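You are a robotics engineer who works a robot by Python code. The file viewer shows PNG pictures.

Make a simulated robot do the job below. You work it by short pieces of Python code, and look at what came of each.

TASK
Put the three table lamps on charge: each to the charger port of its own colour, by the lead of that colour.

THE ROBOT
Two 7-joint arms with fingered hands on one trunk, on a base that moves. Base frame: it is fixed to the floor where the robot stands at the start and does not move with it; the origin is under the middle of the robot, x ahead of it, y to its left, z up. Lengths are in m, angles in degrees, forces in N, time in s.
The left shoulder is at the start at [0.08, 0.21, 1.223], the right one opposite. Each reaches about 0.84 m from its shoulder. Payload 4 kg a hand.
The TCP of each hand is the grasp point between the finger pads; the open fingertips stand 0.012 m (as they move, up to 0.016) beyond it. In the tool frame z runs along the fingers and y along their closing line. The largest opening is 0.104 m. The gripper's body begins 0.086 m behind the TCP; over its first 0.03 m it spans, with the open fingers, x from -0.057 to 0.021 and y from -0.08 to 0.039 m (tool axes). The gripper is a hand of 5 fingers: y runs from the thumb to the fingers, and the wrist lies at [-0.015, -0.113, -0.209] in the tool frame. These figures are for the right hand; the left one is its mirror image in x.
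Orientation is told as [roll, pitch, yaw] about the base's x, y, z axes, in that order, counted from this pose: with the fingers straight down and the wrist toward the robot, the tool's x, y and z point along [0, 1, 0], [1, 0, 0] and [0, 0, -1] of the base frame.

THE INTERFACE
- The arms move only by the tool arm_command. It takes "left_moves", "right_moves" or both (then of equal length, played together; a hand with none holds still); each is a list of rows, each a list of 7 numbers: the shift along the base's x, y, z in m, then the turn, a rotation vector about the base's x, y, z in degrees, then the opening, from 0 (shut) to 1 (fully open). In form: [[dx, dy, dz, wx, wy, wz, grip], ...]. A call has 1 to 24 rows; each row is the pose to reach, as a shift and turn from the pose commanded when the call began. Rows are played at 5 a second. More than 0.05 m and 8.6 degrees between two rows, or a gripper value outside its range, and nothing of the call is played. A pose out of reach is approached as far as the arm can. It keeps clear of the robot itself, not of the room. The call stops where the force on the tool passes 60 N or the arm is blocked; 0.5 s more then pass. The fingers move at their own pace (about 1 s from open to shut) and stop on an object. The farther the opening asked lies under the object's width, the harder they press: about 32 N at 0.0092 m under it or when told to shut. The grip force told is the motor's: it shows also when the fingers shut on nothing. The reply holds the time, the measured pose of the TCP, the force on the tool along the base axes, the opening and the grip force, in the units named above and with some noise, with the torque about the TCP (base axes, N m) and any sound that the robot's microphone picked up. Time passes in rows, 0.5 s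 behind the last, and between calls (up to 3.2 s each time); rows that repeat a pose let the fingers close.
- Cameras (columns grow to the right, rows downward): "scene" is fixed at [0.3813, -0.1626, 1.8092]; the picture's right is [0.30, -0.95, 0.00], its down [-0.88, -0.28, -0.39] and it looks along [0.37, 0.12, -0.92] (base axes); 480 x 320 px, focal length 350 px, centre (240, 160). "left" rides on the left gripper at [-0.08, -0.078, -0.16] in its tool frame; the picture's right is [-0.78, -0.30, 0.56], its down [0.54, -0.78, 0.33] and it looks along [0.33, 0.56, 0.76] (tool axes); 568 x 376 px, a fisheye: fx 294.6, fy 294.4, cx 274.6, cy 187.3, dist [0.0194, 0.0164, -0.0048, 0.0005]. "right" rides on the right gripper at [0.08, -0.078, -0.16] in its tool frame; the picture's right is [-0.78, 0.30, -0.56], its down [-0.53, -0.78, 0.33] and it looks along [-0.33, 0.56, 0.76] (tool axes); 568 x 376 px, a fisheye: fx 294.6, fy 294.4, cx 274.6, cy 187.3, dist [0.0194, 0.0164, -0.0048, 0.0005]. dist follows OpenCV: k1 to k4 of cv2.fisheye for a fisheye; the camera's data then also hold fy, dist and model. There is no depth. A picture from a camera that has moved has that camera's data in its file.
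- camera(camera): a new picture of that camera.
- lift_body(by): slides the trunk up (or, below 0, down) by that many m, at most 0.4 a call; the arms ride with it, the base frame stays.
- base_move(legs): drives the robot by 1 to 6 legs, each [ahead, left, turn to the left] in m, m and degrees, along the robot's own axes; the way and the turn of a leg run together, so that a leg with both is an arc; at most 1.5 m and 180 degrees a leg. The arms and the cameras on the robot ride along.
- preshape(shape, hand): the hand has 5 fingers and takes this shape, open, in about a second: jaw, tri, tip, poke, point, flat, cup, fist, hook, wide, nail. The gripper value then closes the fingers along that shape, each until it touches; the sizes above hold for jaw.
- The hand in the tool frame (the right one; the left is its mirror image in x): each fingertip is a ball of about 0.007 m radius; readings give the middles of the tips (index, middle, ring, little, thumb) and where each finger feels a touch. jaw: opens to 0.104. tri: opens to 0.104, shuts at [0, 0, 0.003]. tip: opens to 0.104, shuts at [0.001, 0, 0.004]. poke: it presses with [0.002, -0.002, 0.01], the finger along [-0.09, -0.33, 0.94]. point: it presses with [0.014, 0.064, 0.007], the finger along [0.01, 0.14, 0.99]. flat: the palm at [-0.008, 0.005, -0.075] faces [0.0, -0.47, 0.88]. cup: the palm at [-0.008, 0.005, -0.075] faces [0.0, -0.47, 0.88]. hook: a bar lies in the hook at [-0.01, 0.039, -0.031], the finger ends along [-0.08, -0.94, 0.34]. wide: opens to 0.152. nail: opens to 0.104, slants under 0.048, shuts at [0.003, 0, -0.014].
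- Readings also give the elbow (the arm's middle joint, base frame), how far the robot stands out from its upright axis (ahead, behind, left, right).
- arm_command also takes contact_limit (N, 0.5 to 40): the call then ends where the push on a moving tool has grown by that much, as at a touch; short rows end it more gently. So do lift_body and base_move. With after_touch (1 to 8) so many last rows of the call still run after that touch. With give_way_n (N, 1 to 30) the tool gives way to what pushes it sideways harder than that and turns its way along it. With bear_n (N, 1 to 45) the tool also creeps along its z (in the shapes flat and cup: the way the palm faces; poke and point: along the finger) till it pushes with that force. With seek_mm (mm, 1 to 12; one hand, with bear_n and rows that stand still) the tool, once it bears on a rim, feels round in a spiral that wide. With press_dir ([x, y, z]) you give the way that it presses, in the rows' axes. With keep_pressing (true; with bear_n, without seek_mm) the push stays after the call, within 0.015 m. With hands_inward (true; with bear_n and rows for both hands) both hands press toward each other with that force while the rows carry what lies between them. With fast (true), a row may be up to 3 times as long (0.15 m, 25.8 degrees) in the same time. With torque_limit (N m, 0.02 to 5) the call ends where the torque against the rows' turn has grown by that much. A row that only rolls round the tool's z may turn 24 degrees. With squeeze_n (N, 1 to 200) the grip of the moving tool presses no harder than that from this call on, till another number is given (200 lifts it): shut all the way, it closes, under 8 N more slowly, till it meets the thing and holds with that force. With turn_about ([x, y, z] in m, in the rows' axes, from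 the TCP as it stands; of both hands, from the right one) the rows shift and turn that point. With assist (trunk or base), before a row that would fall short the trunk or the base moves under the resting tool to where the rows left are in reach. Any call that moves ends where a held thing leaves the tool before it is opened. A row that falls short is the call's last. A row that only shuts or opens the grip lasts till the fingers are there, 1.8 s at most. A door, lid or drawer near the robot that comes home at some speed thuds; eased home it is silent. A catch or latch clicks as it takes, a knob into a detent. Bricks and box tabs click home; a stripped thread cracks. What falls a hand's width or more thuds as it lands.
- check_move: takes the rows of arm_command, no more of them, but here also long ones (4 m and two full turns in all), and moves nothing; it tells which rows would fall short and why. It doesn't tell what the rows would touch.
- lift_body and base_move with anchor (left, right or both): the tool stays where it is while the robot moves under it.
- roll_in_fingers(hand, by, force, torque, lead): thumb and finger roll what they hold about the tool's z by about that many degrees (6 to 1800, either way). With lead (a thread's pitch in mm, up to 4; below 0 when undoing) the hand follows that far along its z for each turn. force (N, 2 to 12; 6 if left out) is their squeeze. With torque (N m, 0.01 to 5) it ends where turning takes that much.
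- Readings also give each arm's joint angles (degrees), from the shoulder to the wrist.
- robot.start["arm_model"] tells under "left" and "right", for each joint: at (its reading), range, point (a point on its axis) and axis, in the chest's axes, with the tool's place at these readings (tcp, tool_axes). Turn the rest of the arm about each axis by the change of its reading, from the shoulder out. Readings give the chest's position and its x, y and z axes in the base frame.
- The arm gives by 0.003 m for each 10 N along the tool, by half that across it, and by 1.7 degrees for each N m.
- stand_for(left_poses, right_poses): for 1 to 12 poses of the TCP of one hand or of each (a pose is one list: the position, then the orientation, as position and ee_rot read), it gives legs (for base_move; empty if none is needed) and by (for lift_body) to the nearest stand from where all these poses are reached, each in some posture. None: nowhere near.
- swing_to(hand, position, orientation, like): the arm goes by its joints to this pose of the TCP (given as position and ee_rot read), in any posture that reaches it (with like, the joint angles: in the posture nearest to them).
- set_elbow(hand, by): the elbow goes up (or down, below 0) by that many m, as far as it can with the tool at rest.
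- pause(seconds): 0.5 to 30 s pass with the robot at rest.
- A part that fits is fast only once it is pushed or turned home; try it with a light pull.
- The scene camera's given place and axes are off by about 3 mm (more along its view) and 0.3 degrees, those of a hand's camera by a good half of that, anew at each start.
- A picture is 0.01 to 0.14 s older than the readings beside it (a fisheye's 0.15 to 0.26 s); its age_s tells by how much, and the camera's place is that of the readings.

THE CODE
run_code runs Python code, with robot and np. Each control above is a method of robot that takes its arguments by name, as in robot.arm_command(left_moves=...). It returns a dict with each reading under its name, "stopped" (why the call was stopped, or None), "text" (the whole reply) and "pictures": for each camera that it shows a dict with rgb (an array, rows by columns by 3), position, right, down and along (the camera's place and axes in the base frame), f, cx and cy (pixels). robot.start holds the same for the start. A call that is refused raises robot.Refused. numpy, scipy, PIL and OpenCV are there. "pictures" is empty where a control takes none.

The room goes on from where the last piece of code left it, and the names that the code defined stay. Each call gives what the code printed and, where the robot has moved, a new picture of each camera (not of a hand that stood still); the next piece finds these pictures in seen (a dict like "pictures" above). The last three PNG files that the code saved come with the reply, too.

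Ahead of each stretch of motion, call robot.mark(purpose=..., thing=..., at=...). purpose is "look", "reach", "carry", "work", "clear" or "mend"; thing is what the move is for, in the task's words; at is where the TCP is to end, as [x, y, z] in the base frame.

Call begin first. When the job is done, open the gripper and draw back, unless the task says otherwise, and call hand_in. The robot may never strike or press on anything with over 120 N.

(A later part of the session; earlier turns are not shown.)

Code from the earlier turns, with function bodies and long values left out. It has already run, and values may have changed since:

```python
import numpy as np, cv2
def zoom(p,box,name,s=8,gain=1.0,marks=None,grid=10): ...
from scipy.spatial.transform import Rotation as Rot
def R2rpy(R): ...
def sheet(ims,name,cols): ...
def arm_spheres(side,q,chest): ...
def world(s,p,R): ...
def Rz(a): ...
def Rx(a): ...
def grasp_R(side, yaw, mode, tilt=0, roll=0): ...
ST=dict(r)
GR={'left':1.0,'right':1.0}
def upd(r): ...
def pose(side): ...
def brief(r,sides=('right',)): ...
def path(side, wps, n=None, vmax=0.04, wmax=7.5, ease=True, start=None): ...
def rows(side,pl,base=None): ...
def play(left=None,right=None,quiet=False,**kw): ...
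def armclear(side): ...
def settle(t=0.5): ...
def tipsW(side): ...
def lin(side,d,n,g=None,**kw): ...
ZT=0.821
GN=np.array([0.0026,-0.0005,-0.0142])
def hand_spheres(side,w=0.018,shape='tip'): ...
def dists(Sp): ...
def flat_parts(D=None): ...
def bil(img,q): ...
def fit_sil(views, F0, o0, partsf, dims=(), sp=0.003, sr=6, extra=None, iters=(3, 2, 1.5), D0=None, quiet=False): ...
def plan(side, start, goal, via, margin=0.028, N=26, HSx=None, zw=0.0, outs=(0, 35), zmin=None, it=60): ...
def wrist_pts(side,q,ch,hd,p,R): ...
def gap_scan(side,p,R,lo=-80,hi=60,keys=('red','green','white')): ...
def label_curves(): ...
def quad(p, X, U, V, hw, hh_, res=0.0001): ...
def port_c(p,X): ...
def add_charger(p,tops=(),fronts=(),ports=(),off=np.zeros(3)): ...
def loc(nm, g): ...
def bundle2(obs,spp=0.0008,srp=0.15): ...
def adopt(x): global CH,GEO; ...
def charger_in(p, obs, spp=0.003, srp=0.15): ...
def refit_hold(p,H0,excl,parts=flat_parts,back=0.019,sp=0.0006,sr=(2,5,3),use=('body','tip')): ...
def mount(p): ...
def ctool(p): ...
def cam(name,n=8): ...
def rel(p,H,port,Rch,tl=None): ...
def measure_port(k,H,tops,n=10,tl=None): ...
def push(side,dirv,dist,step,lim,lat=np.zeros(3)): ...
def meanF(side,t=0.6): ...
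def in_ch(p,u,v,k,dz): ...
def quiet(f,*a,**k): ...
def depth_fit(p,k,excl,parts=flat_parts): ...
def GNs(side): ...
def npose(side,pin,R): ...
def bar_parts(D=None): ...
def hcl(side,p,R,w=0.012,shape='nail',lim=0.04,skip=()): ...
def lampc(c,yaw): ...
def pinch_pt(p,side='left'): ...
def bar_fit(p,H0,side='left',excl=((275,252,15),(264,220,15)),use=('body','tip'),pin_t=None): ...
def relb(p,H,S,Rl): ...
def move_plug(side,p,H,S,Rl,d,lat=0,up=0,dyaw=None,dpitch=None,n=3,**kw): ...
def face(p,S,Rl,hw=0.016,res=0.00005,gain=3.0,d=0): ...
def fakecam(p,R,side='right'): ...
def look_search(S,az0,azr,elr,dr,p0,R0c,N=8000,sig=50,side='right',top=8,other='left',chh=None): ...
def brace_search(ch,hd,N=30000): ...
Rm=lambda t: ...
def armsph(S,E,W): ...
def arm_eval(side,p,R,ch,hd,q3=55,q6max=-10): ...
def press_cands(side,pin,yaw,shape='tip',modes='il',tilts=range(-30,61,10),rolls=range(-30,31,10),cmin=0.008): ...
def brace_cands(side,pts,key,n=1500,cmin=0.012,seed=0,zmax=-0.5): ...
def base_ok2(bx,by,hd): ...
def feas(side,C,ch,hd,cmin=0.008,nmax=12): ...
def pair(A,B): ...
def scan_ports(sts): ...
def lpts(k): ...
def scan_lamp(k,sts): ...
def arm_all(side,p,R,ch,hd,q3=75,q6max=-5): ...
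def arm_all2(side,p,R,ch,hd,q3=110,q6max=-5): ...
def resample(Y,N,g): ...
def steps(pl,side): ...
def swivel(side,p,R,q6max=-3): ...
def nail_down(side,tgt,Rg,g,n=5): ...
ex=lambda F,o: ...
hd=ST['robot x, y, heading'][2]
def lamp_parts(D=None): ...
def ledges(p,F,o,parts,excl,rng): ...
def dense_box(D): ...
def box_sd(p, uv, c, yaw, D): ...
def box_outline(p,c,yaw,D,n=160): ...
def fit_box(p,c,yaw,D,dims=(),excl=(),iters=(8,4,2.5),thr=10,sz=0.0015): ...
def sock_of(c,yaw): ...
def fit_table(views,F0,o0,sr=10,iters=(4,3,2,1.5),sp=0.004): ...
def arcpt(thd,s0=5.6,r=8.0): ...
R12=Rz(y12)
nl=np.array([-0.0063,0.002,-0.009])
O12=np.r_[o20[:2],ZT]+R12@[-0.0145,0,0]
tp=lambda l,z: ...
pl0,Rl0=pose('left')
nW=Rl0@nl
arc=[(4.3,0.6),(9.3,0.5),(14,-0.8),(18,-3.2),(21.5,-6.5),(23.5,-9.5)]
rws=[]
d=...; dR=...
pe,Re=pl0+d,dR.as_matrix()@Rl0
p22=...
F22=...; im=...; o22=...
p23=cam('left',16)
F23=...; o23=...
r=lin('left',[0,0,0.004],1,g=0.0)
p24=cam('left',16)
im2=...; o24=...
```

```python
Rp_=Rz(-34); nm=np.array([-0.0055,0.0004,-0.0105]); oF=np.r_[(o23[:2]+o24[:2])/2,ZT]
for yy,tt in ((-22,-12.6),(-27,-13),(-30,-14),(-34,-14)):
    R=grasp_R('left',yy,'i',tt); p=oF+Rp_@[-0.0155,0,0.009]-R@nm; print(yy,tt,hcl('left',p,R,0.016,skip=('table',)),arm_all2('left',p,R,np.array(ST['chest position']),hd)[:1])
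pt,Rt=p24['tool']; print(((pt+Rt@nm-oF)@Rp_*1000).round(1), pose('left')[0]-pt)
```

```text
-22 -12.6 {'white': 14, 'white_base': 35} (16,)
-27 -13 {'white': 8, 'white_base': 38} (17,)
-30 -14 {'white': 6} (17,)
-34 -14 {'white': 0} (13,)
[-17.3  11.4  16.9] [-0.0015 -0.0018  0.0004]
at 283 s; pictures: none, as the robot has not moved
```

```python
pl0,Rl0=pose('left'); tn=np.array([-0.0055,-0.0018,-0.009]); nW=Rl0@tn; Rh=Rz(-22)
rws=[]
for l,z,ro,gg in ((0.5,-2.5,2,0.02),(1.5,-5,5,0.045),(2,-5.8,6,0.045),(-1,-5.8,6,0.045),(-3.5,-5.8,6,0.045),(-5.5,-5.8,6,0.045)):
    dR=Rot.from_rotvec(Rh[:,0]*ro,degrees=True); d=Rp_@[0,l/1000,z/1000]+nW-dR.apply(nW); rws.append([*map(float,d),*map(float,dR.as_rotvec(degrees=True)),gg])
pe,Re=pl0+d,dR.as_matrix()@Rl0; print(R2rpy(Re),hcl('left',pe,Re,0.016),arm_all2('left',pe,Re,np.array(ST['chest position']),hd))
r=upd(robot.arm_command(left_moves=rws)); GR['left']=0.045; brief(r,('left',)); armclear('left')
p25=cam('left',16); pt,Rt=p25['tool']
F25,o25,im2=fit_table([(p25,('body','tip'),((271,248,16),(273,270,19),(267,222,15),(255,262,10)))],Rp_,oF+[0,0,0.0047],sr=12,iters=(6,4,2,1.5))
for t in r.get('left_touch',[]):
    if t: print(((pt+Rt@t-o25)@F25*1000).round(1))
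print(((tipsW('left')[[0,4]]-o25)@F25*1000).round(1),((o25-oF)@Rp_*1000).round(1))
sheet([zoom(p25,(220,170,340,290),None,5,1.8)]+im2,'a.png',2)
```

```text
[12.8 -5.7 68. ] {'white': 15, 'white_base': 35, 'table': 6} (4, 22, -52, [0.51, 0.07, 1.16], [0.51, 0.12, 1.17])
stopped: None t 284.6
  left [0.788, 0.2716, 0.8242] [12.8, -6.2, 68.1] F [-0.9, -0.1, 3.7] T [-0.06, -0.03, 0.01] w 0.0055 gf 0.1 
   q [43.9, 13.5, -8.2, 44.2, -52.4, -53.9, 84.0] E [0.5083, 0.0764, 1.166]
  # left_touch: [-, -, -, -, [-0.007, -0.0116, -0.0077]]
  # left joints allow a turn about the tool's z of: [30.0, -40.0]
left arm {'white': 29, 'green': 10}
left hand {'white': 15, 'white_base': 36, 'green': 41, 'table': -9}
d [ 0.2 -0.3  1.1 -1.6 -0.9  0.6] sd [0.4 0.8 0.9 3.8 1.5 1.1] {}
[0.8074 0.2536 0.8268] yaw,pitch,roll [-33.4  -0.9  -1.6]
[-14.1  -6.4   3.2]
[[-20.8  13.9  12.5]
 [-17.6  -6.5  10.5]] [ 0.4 -0.1  5.8]
at 285 s; pictures: scene, left, a.png
```

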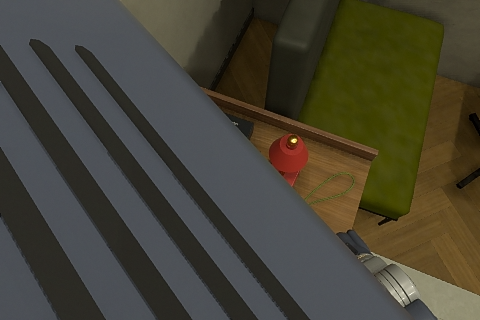

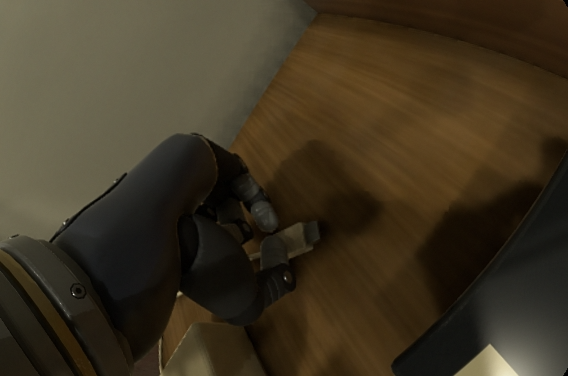

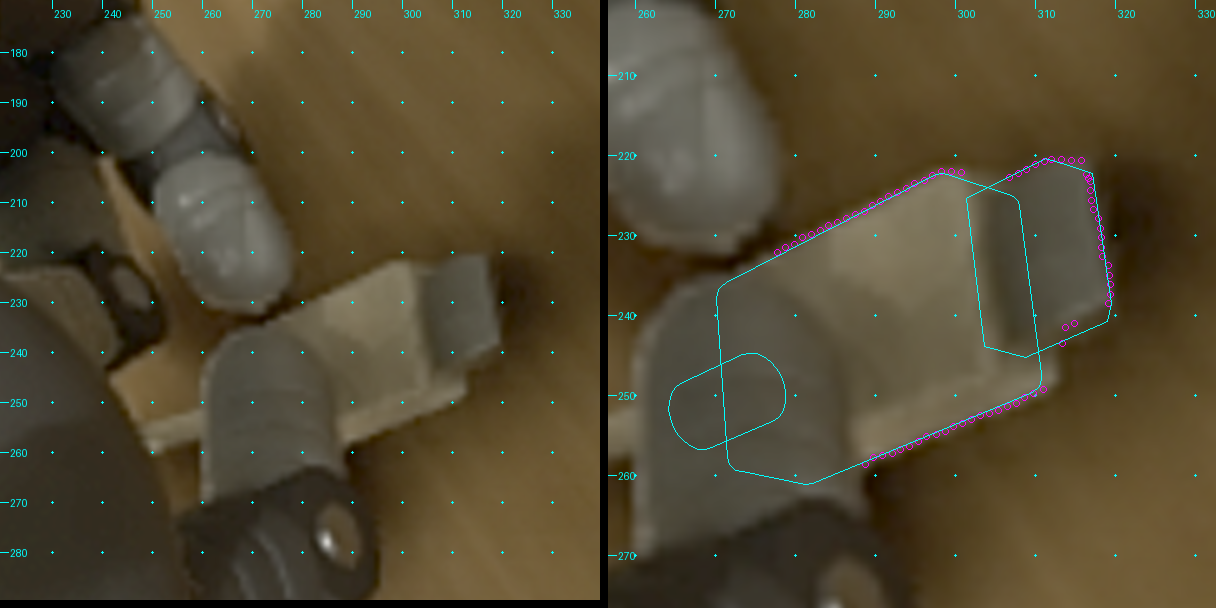

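```python
pl0,Rl0=pose('left'); tc=np.array([-0.0055,-0.0105,-0.008]); nW=Rl0@tc; Rp_=Rz(-33.4); oF=np.r_[o25[:2],ZT]
rws=[]
for l,z,ro,gg in ((-0.5,0.3,0,0.045),(-2.0,0.3,0,0.01),(-2.2,0.3,0,0.01),(-2.2,0,-3,0.01),(-2.2,-0.3,-6,0.01)):
    dR=Rot.from_rotvec(Rh[:,0]*ro,degrees=True); d=Rp_@[0,l/1000,z/1000]+nW-dR.apply(nW); rws.append([*map(float,d),*map(float,dR.as_rotvec(degrees=True)),gg])
r=upd(robot.arm_command(left_moves=rws)); GR['left']=0.01; brief(r,('left',))
def look_flat(F,o,r,ex=((271,248,16),(273,270,19),(267,222,15),(255,262,10))):
    p=cam('left',16); pt,Rt=p['tool']
    F2,o2,im2=fit_table([(p,('body','tip'),ex)],F,o,sr=12,iters=(5,3,2,1.5))
    for t in r.get('left_touch',[]):
        if t: print('touch',((pt+Rt@t-oF)@Rp_*1000).round(1))
    print('tips',((tipsW('left')[[0,4]]-oF)@Rp_*1000).round(1).tolist(),'plug',((o2-oF)@Rp_*1000).round(1))
    sheet([zoom(p,(220,170,340,290),None,5,1.8)]+im2,'a.png',2); return F2,o2,p
F26,o26,p26=look_flat(F25,o25,r)
```

```text
stopped: None t 286.0
  left [0.7858, 0.2683, 0.8236] [12.7, -0.2, 68.4] F [-0.7, 0.1, 5.7] T [-0.02, -0.03, -0.01] w 0.0002 gf 1.9 
   q [44.9, 14.7, -6.1, 45.3, -44.7, -54.2, 74.9] E [0.5142, 0.0782, 1.1657]
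  # left_touch: [[-0.0063, 0.0042, -0.0101], -, -, -, -]
  # left joints allow a turn about the tool's z of: [120.0, -40.0]
d [-0.5 -0.6 -0.1 -5.5  0.6 -0.6] sd [0.4 0.7 0.9 3.9 1.5 1.1] {}
[0.8069 0.2531 0.8267] yaw,pitch,roll [-34.1  -0.3  -7.1]
touch [-18.    5.8  11.4]
tips [[-19.7, 6.1, 16.5], [-18.8, -5.6, 16.9]] plug [-0.1 -0.7  5.7]
at 286 s; pictures: scene, left, a.png
```

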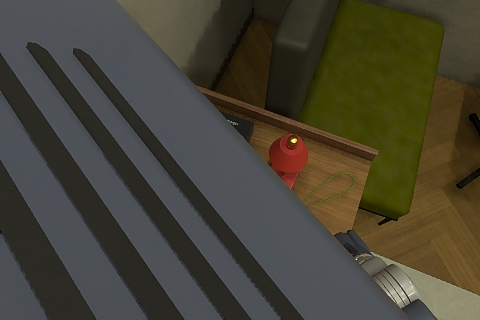

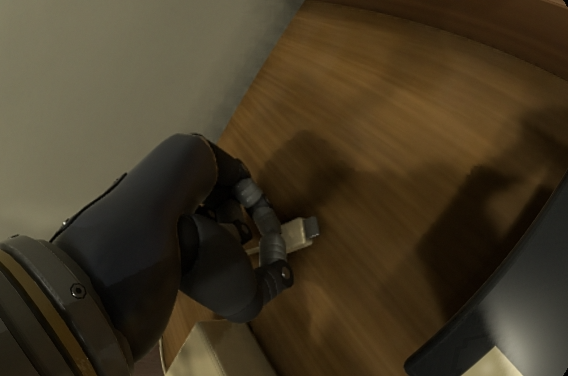

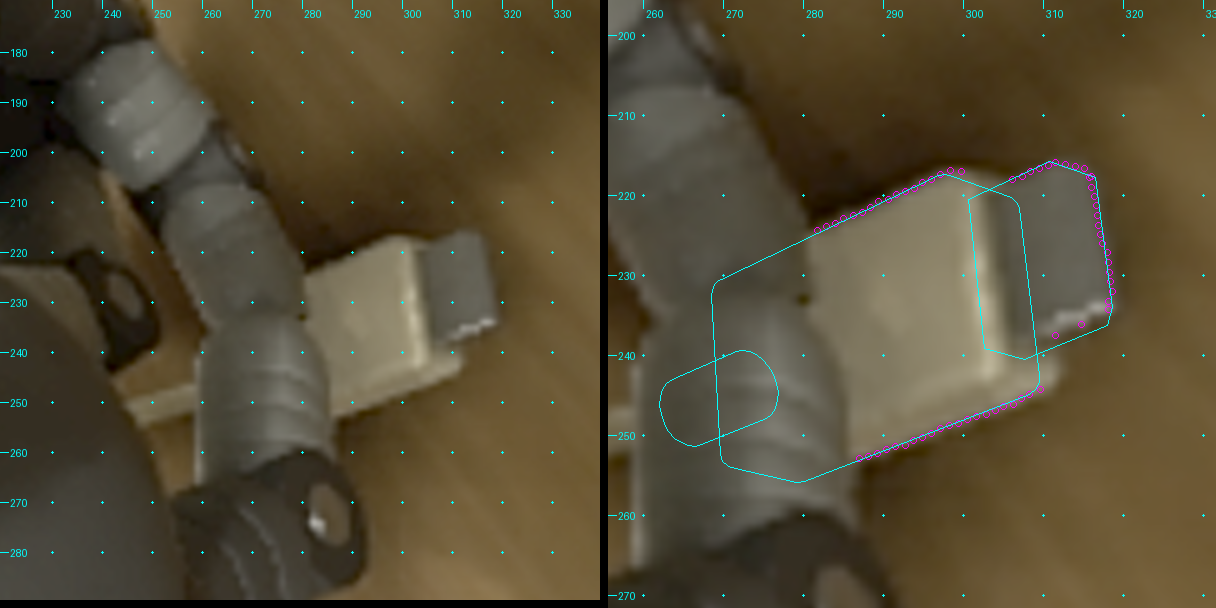

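```python
pl0,Rl0=pose('left'); rws=[]
for l,z,ro,gg in ((-0.8,0,0,0.04),(-1.8,0,0,0.075),(-2.5,0,0,0.105),(-2.5,0,0,0.105),(-2.5,-0.2,3,0.105),(-2.5,-0.4,6,0.105)):
    nW=Rl0@np.array([-0.006,0.002+0.052*gg,-0.0095]); dR=Rot.from_rotvec(Rh[:,0]*ro,degrees=True); d=Rp_@[0,l/1000,z/1000]+nW-dR.apply(nW); rws.append([*map(float,d),*map(float,dR.as_rotvec(degrees=True)),gg])
r=upd(robot.arm_command(left_moves=rws)); GR['left']=0.105; brief(r,('left',)); armclear('left')
F27,o27,p27=look_flat(F26,o26,r,ex=((275,255,16),(276,277,19),(264,215,15),(255,256,10)))
```

```text
stopped: None t 288.9
  left [0.7868, 0.2659, 0.822] [12.5, -5.7, 68.4] F [-0.1, -0.8, 6.4] T [-0.06, -0.04, -0.03] w 0.0133 gf 1.9 
   q [43.3, 13.5, -7.8, 43.9, -51.9, -54.1, 84.3] E [0.51, 0.077, 1.1641]
  # left_touch: [[-0.0049, 0.0081, -0.0087], -, -, -, [-0.0078, -0.01, -0.0105]]
  # left joints allow a turn about the tool's z of: [30.0, -40.0]
left arm {'white': 31, 'green': 7}
left hand {'white': 17, 'white_base': 32, 'green': 38, 'charger': 48, 'table': -11}
d [-0.7  0.7 -0.   6.2 -0.6 -0.6] sd [0.3 0.7 0.8 3.4 0.9 0.9] {}
[0.8062 0.2538 0.8267] yaw,pitch,roll [-34.7  -0.9  -0.9]
touch [-20.6   8.   10.5]
touch [-13.7  -9.    9.8]
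tips [[-20.1, 11.5, 14.5], [-15.0, -14.4, 16.2]] plug [-1.  -0.5  5.7]
at 289 s; pictures: scene, left, a.png
```

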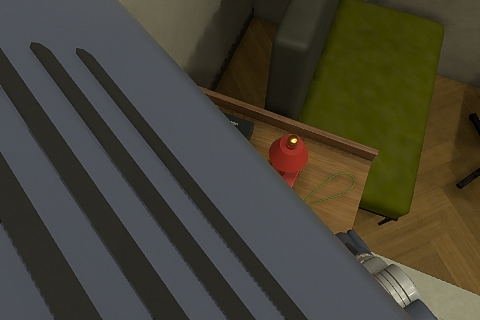

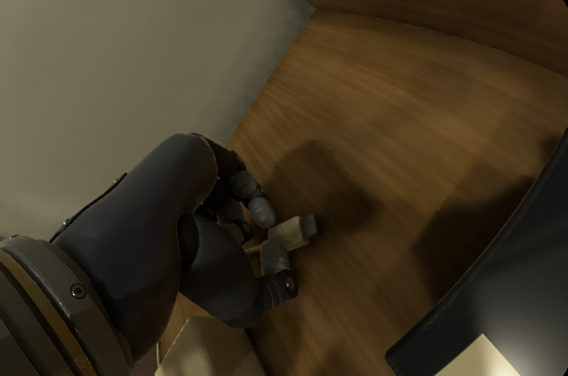

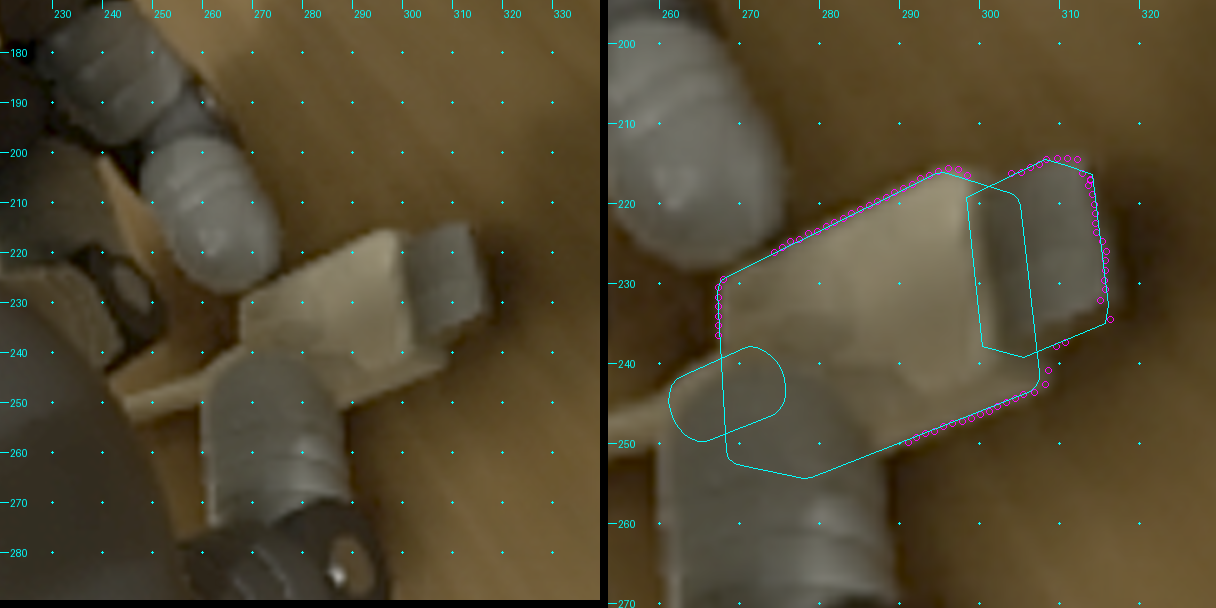

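```python
pl0,Rl0=pose('left'); rws=[]; nW=Rl0@np.array([-0.003,0,-0.0135])
for z,ro,gg in ((-0.8,0,0.135),(-2.2,-1,0.14),(-3.8,-2.3,0.145),(-5.3,-3.7,0.145),(-6.5,-5,0.145),(-6.5,-5,0.145)):
    dR=Rot.from_rotvec(Rh[:,0]*ro,degrees=True); d=Rp_@[0,0.0005,z/1000]+nW-dR.apply(nW); rws.append([*map(float,d),*map(float,dR.as_rotvec(degrees=True)),gg])
r=upd(robot.arm_command(left_moves=rws)); GR['left']=0.145; brief(r,('left',)); armclear('left')
F28,o28,p28=look_flat(F27,o27,r,ex=((277,258,16),(278,280,19),(262,211,15),(250,252,10)))
```

```text
stopped: None t 292.0
  left [0.787, 0.2661, 0.8212] [12.4, -1.4, 68.1] F [-2.1, 1.4, 14.7] T [-0.23, -0.07, -0.03] w 0.0171 gf 0.0 
   q [44.2, 15.0, -6.3, 43.6, -46.5, -53.3, 77.4] E [0.514, 0.0782, 1.1653]
  # left_touch: [-, -, -, -, [-0.0056, -0.0098, -0.0105]]
  # left joints allow a turn about the tool's z of: [120.0, -30.0]
left arm {'white': 25, 'green': 20}
left hand {'white': 14, 'white_base': 35, 'table': -11}
d [ 1.9 -0.5  0.2 -3.9 -0.2  0. ] sd [0.3 0.7 0.8 3.6 1.  0.8] {}
[0.8082 0.2533 0.8269] yaw,pitch,roll [-34.6  -1.1  -4.8]
touch [-13.1  -8.2  10.6]
tips [[-22.0, 15.8, 12.4], [-16.5, -14.4, 16.1]] plug [0.9 0.1 5.9]
at 293 s; pictures: scene, left, a.png
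```

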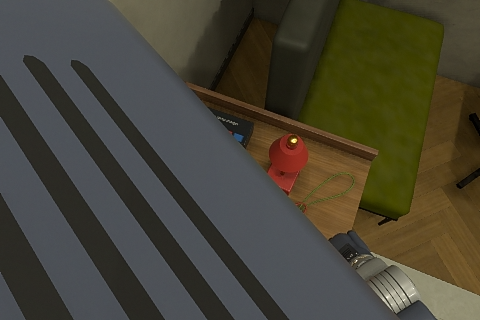

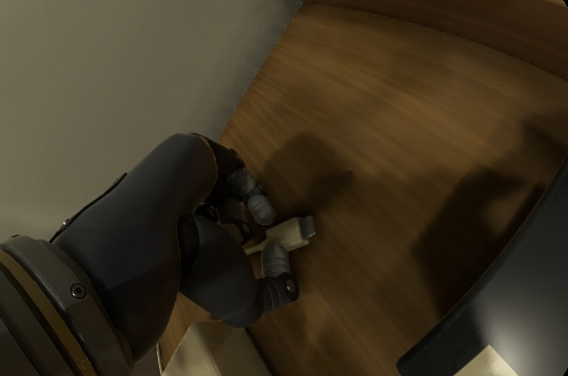

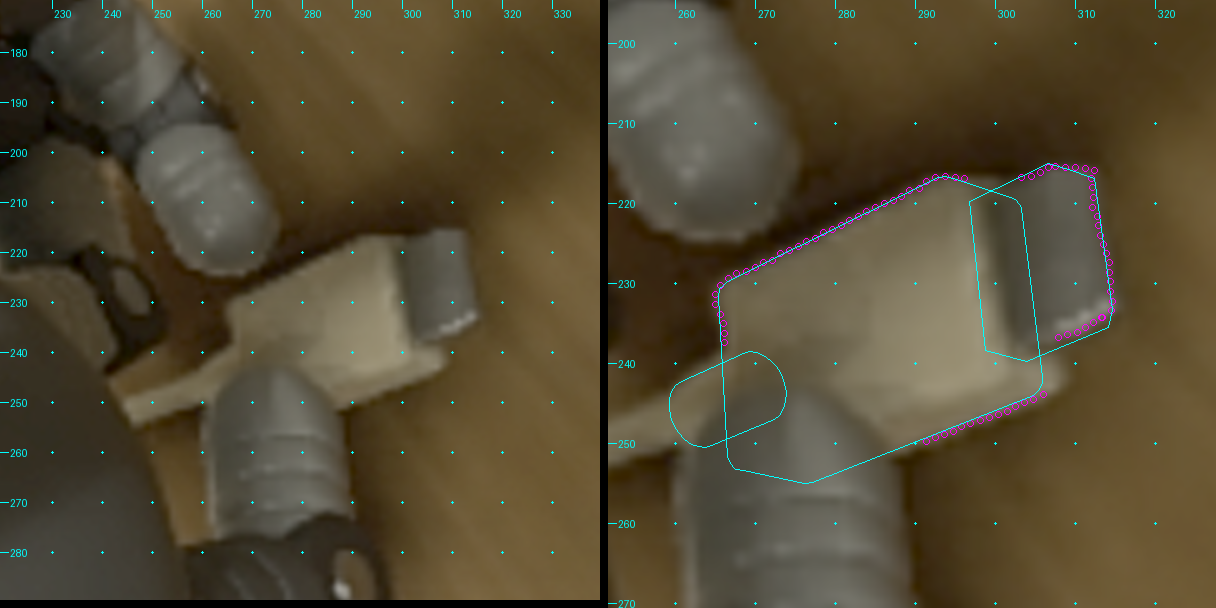

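```python
import inspect, time
import types
fs=[(k,v) for k,v in list(globals().items()) if isinstance(v,types.FunctionType)]
print(len(fs))
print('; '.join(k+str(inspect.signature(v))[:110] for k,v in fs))
p=cam('left')
from PIL import Image
Image.fromarray(p['rgb'].astype('uint8')).resize((1136,752),Image.LANCZOS).save('l.png')
```

```text
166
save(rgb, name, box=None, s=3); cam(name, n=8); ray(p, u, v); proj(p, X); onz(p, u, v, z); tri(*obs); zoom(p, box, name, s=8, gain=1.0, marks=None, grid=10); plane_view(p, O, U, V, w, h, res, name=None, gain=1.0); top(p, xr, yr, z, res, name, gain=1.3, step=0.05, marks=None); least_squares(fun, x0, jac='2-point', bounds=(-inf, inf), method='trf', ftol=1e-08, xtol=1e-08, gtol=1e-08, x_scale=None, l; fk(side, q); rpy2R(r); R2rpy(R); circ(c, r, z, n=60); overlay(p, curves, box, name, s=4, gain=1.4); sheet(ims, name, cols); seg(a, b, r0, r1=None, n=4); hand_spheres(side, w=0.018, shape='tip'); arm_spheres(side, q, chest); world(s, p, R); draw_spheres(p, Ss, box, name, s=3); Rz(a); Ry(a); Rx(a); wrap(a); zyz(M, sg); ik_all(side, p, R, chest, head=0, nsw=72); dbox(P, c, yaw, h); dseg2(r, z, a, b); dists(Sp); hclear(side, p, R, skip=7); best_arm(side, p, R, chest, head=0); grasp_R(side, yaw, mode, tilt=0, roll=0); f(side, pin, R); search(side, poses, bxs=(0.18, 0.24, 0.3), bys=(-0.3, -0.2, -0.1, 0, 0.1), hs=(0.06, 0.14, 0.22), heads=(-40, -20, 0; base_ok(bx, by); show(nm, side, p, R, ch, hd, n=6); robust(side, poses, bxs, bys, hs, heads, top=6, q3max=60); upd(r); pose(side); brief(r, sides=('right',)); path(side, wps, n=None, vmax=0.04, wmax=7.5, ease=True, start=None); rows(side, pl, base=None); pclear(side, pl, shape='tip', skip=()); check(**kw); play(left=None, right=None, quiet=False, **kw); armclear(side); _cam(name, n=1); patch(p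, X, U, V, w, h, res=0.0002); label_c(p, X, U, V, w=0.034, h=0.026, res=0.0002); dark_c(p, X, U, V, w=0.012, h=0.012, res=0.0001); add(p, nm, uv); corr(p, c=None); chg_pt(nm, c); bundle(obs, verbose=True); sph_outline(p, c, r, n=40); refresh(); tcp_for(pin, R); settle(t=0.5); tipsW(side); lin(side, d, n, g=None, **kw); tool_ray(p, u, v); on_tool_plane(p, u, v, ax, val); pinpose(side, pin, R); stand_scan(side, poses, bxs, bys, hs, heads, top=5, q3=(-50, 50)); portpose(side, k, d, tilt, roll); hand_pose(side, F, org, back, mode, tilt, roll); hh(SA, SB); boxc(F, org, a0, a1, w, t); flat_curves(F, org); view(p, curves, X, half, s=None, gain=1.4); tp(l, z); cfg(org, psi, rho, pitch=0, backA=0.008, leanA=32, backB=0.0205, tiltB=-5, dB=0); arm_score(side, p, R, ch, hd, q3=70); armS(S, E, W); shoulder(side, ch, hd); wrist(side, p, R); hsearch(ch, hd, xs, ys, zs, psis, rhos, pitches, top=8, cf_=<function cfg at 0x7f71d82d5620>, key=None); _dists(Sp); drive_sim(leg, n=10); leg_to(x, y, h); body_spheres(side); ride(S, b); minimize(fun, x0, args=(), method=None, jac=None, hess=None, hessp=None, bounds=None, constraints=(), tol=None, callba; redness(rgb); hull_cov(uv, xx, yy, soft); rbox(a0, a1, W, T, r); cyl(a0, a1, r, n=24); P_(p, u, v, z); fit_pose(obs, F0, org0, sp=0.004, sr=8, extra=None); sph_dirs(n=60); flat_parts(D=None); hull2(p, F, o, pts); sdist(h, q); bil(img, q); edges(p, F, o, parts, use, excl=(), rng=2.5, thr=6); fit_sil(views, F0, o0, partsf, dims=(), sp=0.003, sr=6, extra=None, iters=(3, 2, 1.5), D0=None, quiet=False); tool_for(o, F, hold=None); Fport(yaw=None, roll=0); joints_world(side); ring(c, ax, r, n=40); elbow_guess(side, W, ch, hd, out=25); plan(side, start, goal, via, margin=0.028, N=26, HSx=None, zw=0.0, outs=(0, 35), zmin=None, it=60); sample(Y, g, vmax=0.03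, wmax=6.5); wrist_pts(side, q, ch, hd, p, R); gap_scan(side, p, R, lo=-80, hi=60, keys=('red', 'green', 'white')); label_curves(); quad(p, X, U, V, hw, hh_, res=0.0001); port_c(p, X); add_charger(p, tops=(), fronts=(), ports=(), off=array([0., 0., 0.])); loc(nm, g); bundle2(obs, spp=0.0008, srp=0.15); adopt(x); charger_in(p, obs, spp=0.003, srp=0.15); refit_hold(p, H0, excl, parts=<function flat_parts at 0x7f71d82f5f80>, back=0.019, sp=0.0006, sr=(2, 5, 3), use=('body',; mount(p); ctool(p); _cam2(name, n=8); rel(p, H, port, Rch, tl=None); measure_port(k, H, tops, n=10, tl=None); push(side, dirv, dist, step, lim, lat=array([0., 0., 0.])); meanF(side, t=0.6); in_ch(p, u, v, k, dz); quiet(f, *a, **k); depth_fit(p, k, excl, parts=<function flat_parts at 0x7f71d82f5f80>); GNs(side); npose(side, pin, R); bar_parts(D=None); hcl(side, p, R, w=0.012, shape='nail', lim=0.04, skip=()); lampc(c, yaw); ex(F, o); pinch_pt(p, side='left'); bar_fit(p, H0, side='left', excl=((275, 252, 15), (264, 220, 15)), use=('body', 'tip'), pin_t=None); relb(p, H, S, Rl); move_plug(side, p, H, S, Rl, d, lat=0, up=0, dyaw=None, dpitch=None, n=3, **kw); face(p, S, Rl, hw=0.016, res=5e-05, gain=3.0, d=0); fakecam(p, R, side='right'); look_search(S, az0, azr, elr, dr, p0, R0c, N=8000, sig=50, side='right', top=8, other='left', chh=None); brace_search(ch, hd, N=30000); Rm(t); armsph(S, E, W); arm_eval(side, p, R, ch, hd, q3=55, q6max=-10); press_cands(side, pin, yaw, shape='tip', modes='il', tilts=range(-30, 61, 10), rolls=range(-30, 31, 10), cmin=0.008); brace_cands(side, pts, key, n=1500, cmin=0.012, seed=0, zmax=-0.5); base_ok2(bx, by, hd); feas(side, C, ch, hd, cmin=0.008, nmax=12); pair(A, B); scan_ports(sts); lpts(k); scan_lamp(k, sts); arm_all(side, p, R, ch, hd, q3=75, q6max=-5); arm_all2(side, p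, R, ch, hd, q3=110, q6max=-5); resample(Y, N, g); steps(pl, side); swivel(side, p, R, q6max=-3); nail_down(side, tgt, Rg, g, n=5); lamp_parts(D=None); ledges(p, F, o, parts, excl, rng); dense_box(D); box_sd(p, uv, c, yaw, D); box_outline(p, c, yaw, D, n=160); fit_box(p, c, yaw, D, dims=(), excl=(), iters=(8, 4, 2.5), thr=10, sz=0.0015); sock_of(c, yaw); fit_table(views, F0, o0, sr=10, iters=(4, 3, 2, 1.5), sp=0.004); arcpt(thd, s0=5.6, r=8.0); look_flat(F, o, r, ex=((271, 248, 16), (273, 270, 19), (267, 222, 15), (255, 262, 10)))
at 293 s; pictures: l.png
```

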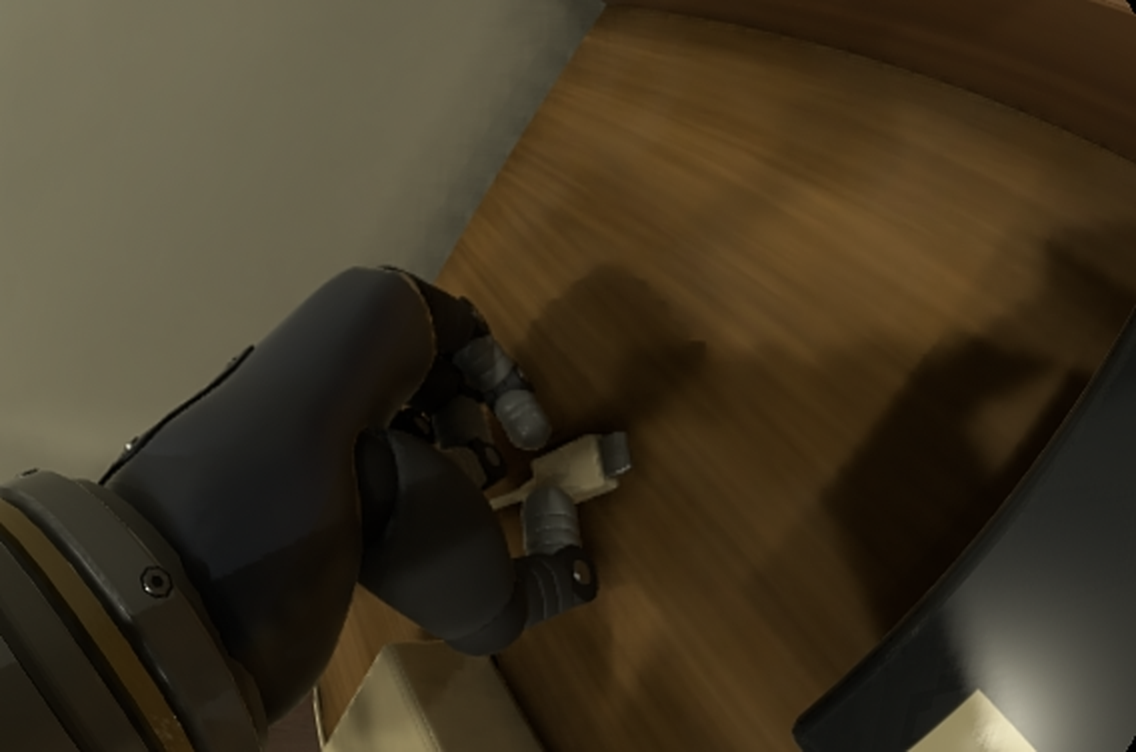

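```python
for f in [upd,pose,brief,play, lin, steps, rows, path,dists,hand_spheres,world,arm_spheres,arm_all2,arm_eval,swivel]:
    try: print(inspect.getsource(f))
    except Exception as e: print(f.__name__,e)
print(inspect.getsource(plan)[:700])
F29,o29,p=look_flat(F28,o28,ST)
print(GN)
```

```text
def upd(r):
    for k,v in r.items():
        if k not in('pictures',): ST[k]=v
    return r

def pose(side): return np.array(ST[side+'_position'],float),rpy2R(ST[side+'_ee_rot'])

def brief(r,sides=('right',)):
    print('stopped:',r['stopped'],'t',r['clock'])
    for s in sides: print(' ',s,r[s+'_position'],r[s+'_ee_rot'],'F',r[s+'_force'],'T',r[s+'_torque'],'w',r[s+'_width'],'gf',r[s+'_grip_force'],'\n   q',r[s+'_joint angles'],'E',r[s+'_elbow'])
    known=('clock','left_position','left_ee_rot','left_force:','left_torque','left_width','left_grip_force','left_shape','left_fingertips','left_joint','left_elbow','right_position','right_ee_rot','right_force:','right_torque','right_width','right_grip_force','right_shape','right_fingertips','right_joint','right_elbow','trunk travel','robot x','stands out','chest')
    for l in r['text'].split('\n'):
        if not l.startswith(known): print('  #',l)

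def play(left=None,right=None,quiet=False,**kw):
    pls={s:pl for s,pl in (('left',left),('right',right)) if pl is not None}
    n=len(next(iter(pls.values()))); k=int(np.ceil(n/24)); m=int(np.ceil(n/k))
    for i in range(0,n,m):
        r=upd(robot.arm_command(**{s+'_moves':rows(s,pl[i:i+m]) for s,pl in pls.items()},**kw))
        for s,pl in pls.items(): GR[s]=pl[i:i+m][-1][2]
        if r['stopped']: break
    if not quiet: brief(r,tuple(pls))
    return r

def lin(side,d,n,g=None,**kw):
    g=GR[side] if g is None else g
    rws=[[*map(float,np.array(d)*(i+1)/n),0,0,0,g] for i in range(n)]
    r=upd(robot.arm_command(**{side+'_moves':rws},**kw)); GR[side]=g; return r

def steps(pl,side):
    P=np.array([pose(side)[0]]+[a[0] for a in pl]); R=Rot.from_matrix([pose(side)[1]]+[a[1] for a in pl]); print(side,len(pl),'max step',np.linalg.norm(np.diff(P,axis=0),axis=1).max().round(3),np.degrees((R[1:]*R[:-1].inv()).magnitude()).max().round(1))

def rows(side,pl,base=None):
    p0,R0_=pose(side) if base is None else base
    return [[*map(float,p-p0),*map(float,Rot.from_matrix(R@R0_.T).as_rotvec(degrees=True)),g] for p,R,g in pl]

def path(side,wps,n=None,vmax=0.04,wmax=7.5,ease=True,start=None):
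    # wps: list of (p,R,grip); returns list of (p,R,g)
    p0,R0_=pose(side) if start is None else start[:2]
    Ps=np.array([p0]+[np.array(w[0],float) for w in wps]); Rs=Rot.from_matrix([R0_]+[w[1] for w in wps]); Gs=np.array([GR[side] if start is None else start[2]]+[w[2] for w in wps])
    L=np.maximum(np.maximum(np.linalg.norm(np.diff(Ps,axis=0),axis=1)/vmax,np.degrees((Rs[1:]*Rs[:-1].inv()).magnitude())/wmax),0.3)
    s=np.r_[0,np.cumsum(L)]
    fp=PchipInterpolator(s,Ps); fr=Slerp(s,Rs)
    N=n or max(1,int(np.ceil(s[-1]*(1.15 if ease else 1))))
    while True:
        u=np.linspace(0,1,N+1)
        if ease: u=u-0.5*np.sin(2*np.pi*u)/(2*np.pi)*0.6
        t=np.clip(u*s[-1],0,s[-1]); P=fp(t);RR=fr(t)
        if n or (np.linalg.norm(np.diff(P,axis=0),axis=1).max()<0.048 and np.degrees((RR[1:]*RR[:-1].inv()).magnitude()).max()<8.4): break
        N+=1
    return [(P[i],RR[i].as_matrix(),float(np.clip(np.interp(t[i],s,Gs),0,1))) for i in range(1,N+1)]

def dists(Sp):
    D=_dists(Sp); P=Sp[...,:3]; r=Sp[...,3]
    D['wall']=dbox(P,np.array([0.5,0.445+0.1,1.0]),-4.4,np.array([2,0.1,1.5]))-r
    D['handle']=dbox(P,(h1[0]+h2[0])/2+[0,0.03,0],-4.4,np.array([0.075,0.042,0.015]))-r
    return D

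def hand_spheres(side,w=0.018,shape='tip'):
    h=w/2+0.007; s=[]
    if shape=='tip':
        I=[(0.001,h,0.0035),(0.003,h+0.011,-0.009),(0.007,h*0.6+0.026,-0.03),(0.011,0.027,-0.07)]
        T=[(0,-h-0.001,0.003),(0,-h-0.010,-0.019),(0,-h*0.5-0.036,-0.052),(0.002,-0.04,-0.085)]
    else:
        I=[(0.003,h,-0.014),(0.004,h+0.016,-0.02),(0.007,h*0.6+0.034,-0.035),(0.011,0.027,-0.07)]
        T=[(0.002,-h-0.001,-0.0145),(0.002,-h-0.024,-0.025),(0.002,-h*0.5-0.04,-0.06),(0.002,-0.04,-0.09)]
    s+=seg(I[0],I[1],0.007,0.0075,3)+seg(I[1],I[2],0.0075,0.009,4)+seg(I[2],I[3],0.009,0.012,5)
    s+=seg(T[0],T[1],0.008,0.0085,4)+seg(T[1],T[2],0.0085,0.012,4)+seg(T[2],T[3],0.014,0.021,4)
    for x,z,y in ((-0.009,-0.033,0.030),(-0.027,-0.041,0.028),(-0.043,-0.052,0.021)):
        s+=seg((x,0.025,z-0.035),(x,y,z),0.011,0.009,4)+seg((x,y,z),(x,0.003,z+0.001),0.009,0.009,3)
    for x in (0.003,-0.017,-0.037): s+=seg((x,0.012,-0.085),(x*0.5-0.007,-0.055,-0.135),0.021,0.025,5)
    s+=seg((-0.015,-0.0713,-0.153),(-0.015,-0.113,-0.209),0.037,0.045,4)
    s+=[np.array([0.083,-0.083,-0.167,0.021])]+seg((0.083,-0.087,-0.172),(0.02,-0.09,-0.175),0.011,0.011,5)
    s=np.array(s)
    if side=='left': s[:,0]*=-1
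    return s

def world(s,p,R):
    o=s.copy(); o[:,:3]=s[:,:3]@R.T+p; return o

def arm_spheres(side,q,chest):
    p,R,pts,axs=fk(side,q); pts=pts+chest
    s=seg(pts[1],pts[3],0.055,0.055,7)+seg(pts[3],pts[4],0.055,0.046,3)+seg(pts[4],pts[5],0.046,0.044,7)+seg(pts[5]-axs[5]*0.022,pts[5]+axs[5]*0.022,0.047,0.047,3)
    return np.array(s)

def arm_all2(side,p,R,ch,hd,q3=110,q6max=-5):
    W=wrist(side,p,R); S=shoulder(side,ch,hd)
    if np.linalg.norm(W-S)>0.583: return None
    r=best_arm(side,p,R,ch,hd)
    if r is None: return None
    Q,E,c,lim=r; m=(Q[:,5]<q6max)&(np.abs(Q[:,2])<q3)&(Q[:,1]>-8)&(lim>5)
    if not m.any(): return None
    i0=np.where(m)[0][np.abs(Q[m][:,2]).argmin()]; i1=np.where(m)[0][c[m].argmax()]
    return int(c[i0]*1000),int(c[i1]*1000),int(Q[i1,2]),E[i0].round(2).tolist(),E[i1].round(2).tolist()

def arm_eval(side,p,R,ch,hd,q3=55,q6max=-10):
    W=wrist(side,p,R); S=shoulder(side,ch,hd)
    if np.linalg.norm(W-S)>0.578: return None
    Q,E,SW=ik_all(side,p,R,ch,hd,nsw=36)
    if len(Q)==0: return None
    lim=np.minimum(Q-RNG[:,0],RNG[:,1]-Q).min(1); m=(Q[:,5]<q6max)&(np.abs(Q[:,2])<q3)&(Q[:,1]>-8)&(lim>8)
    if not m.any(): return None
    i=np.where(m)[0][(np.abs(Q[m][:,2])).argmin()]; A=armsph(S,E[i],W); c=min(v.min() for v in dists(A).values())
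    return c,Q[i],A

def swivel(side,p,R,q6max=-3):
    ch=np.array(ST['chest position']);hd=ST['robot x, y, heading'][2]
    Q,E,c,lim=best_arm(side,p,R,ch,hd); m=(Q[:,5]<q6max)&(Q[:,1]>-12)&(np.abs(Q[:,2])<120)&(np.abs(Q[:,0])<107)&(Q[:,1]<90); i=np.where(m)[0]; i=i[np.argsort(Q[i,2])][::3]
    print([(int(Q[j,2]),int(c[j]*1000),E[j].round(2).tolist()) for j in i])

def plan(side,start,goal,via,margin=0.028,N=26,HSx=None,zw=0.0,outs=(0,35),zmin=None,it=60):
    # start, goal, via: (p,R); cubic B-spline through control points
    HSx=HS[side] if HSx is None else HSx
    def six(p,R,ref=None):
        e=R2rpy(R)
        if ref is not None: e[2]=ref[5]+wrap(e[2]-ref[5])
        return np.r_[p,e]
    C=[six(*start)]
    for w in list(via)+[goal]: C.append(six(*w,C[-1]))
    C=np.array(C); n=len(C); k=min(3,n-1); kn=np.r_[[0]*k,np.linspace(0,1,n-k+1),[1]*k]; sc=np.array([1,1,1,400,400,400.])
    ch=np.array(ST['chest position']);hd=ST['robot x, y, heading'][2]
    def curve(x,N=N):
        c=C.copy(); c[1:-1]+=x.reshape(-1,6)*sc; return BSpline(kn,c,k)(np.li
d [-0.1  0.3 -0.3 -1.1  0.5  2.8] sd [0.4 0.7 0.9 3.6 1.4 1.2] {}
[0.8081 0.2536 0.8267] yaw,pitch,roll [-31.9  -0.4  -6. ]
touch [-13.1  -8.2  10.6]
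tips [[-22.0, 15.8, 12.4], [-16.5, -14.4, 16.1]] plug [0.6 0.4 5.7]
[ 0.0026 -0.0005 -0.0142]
at 293 s; pictures: a.png
```

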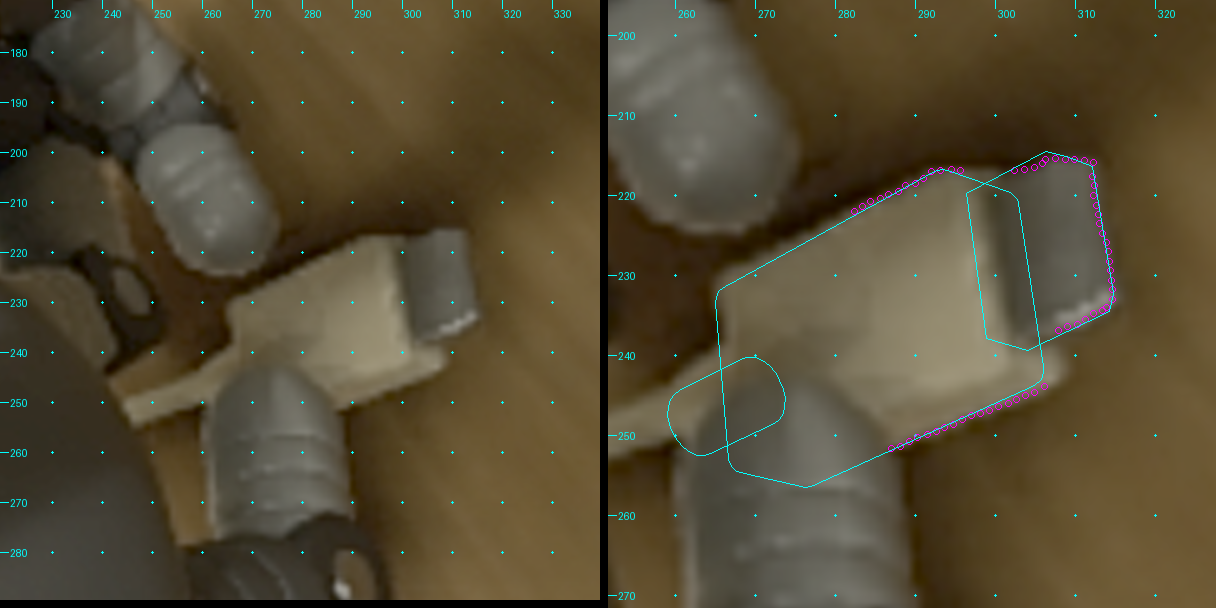

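```python
robot.mark(purpose='reach',thing='white lead, flat plug',at=[0.786,0.264,0.816])
lt=Rp_[:,1]
r=upd(robot.arm_command(left_moves=[[*map(float,-lt*d),0,0,0,GR['left']] for d in (0.001,0.002,0.0027)]))
brief(r,('left',)); r2=settle()
F30,o30,p=look_flat(F29,o29,r2)
```

```text
stopped: None t 293.9
  left [0.7856, 0.2616, 0.8155] [12.6, -0.9, 68.0] F [0.3, -2.2, 3.8] T [-0.07, 0.0, -0.03] w 0.0179 gf 0.1 
   q [44.0, 14.5, -6.3, 43.5, -46.4, -53.0, 77.7] E [0.5119, 0.0752, 1.1642]
  # left_touch: [-, -, -, -, [-0.01, -0.0161, -0.0069]]
  # left joints allow a turn about the tool's z of: [120.0, -40.0]
d [-3.7  2.2 -0.4  2.8  1.4  6.6] sd [0.4 0.7 0.8 4.2 0.9 1.5] {}
[0.8044 0.2558 0.8262] yaw,pitch,roll [-25.5   1.6  -3.1]
touch [-19.5   7.4   2.2]
touch [-13.7 -12.5   6.5]
tips [[-21.6, 10.3, 6.4], [-14.7, -20.6, 6.4]] plug [-3.6  0.2  5.2]
at 295 s; pictures: scene, left, a.png
```

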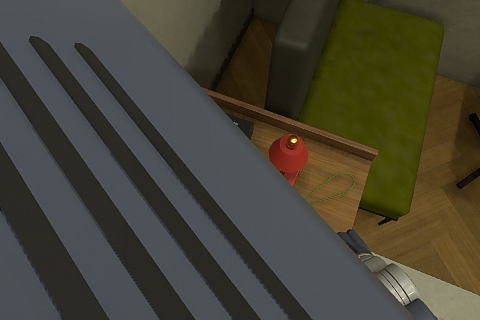

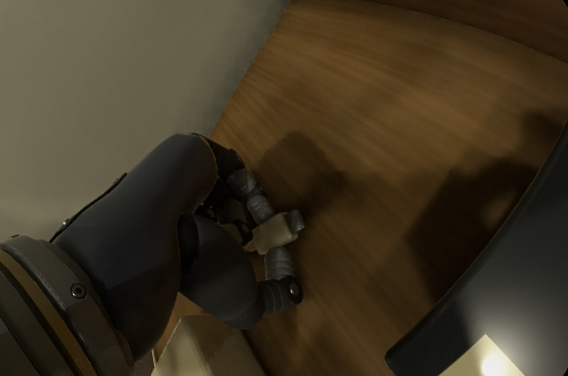

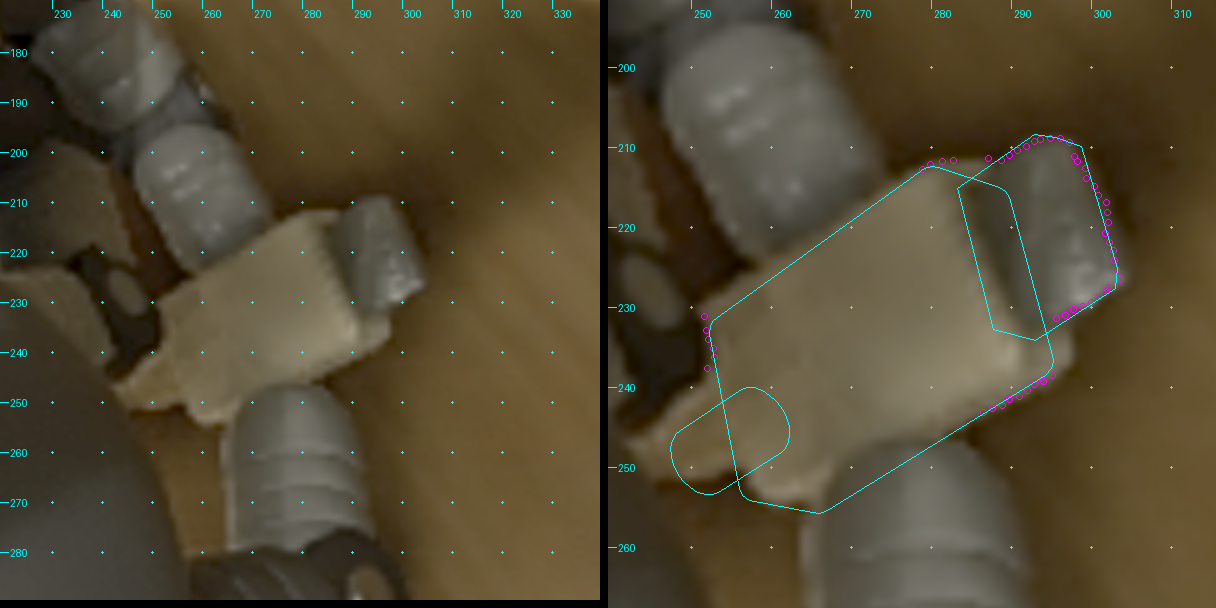

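```python
ex30=((277,255,13),(278,272,17),(261,210,13),(250,250,6))
ims=[]
pt,Rt=p['tool']; mid=tipsW('left')[[0,4]].mean(0)
for ro in (0,20,40):
    F0=Rz(-22)@Rx(ro); o0=mid+F0[:,0]*0.014; o0[2]=ZT+0.005+0.0001*ro
    F,o,D,im=fit_sil([(p,('body','tip'),ex30)],F0,o0,flat_parts,sp=0.005,sr=15,iters=(5,3,2,1.5))
    print(ro,((o-oF)@Rp_*1000).round(1),Rot.from_matrix(F).as_euler('ZYX',degrees=True).round(1),'pinch in plug',((tipsW('left')[[0,4]]-o)@F*1000).round(1).tolist()); ims+=im
sheet(ims+[zoom(p,(235,190,315,270),None,8,2.0)],'a.png',2)
```

```text
d [ 2.9 -0.   2.1 -3.5  2.2 -6.8] sd [0.6 1.2 1.4 3.2 1.3 0.8] {}
0 [-2.  -0.8  7.1] [-28.8   2.   -3.6] pinch in plug [[-18.6, 12.7, -0.6], [-14.3, -18.6, -2.4]]
d [  2.1   0.6   0.1 -24.1  14.5  -1. ] sd [0.7 1.3 1.5 4.1 2.8 1.2] {}
20 [-3.  -0.7  7.1] [-21.   14.4  -4.1] pinch in plug [[-15.1, 15.0, -3.5], [-15.0, -16.5, -5.7]]
d [ 1.4  0.1 -0.6 17.7 -2.8 -5.9] sd [0.8 1.4 1.7 3.7 1.5 0.9] {}
40 [-3.3 -1.5  8.4] [-28.    2.6  57.6] pinch in plug [[-17.0, 4.8, -12.9], [-13.1, -11.8, 13.7]]
at 295 s; pictures: a.png
```

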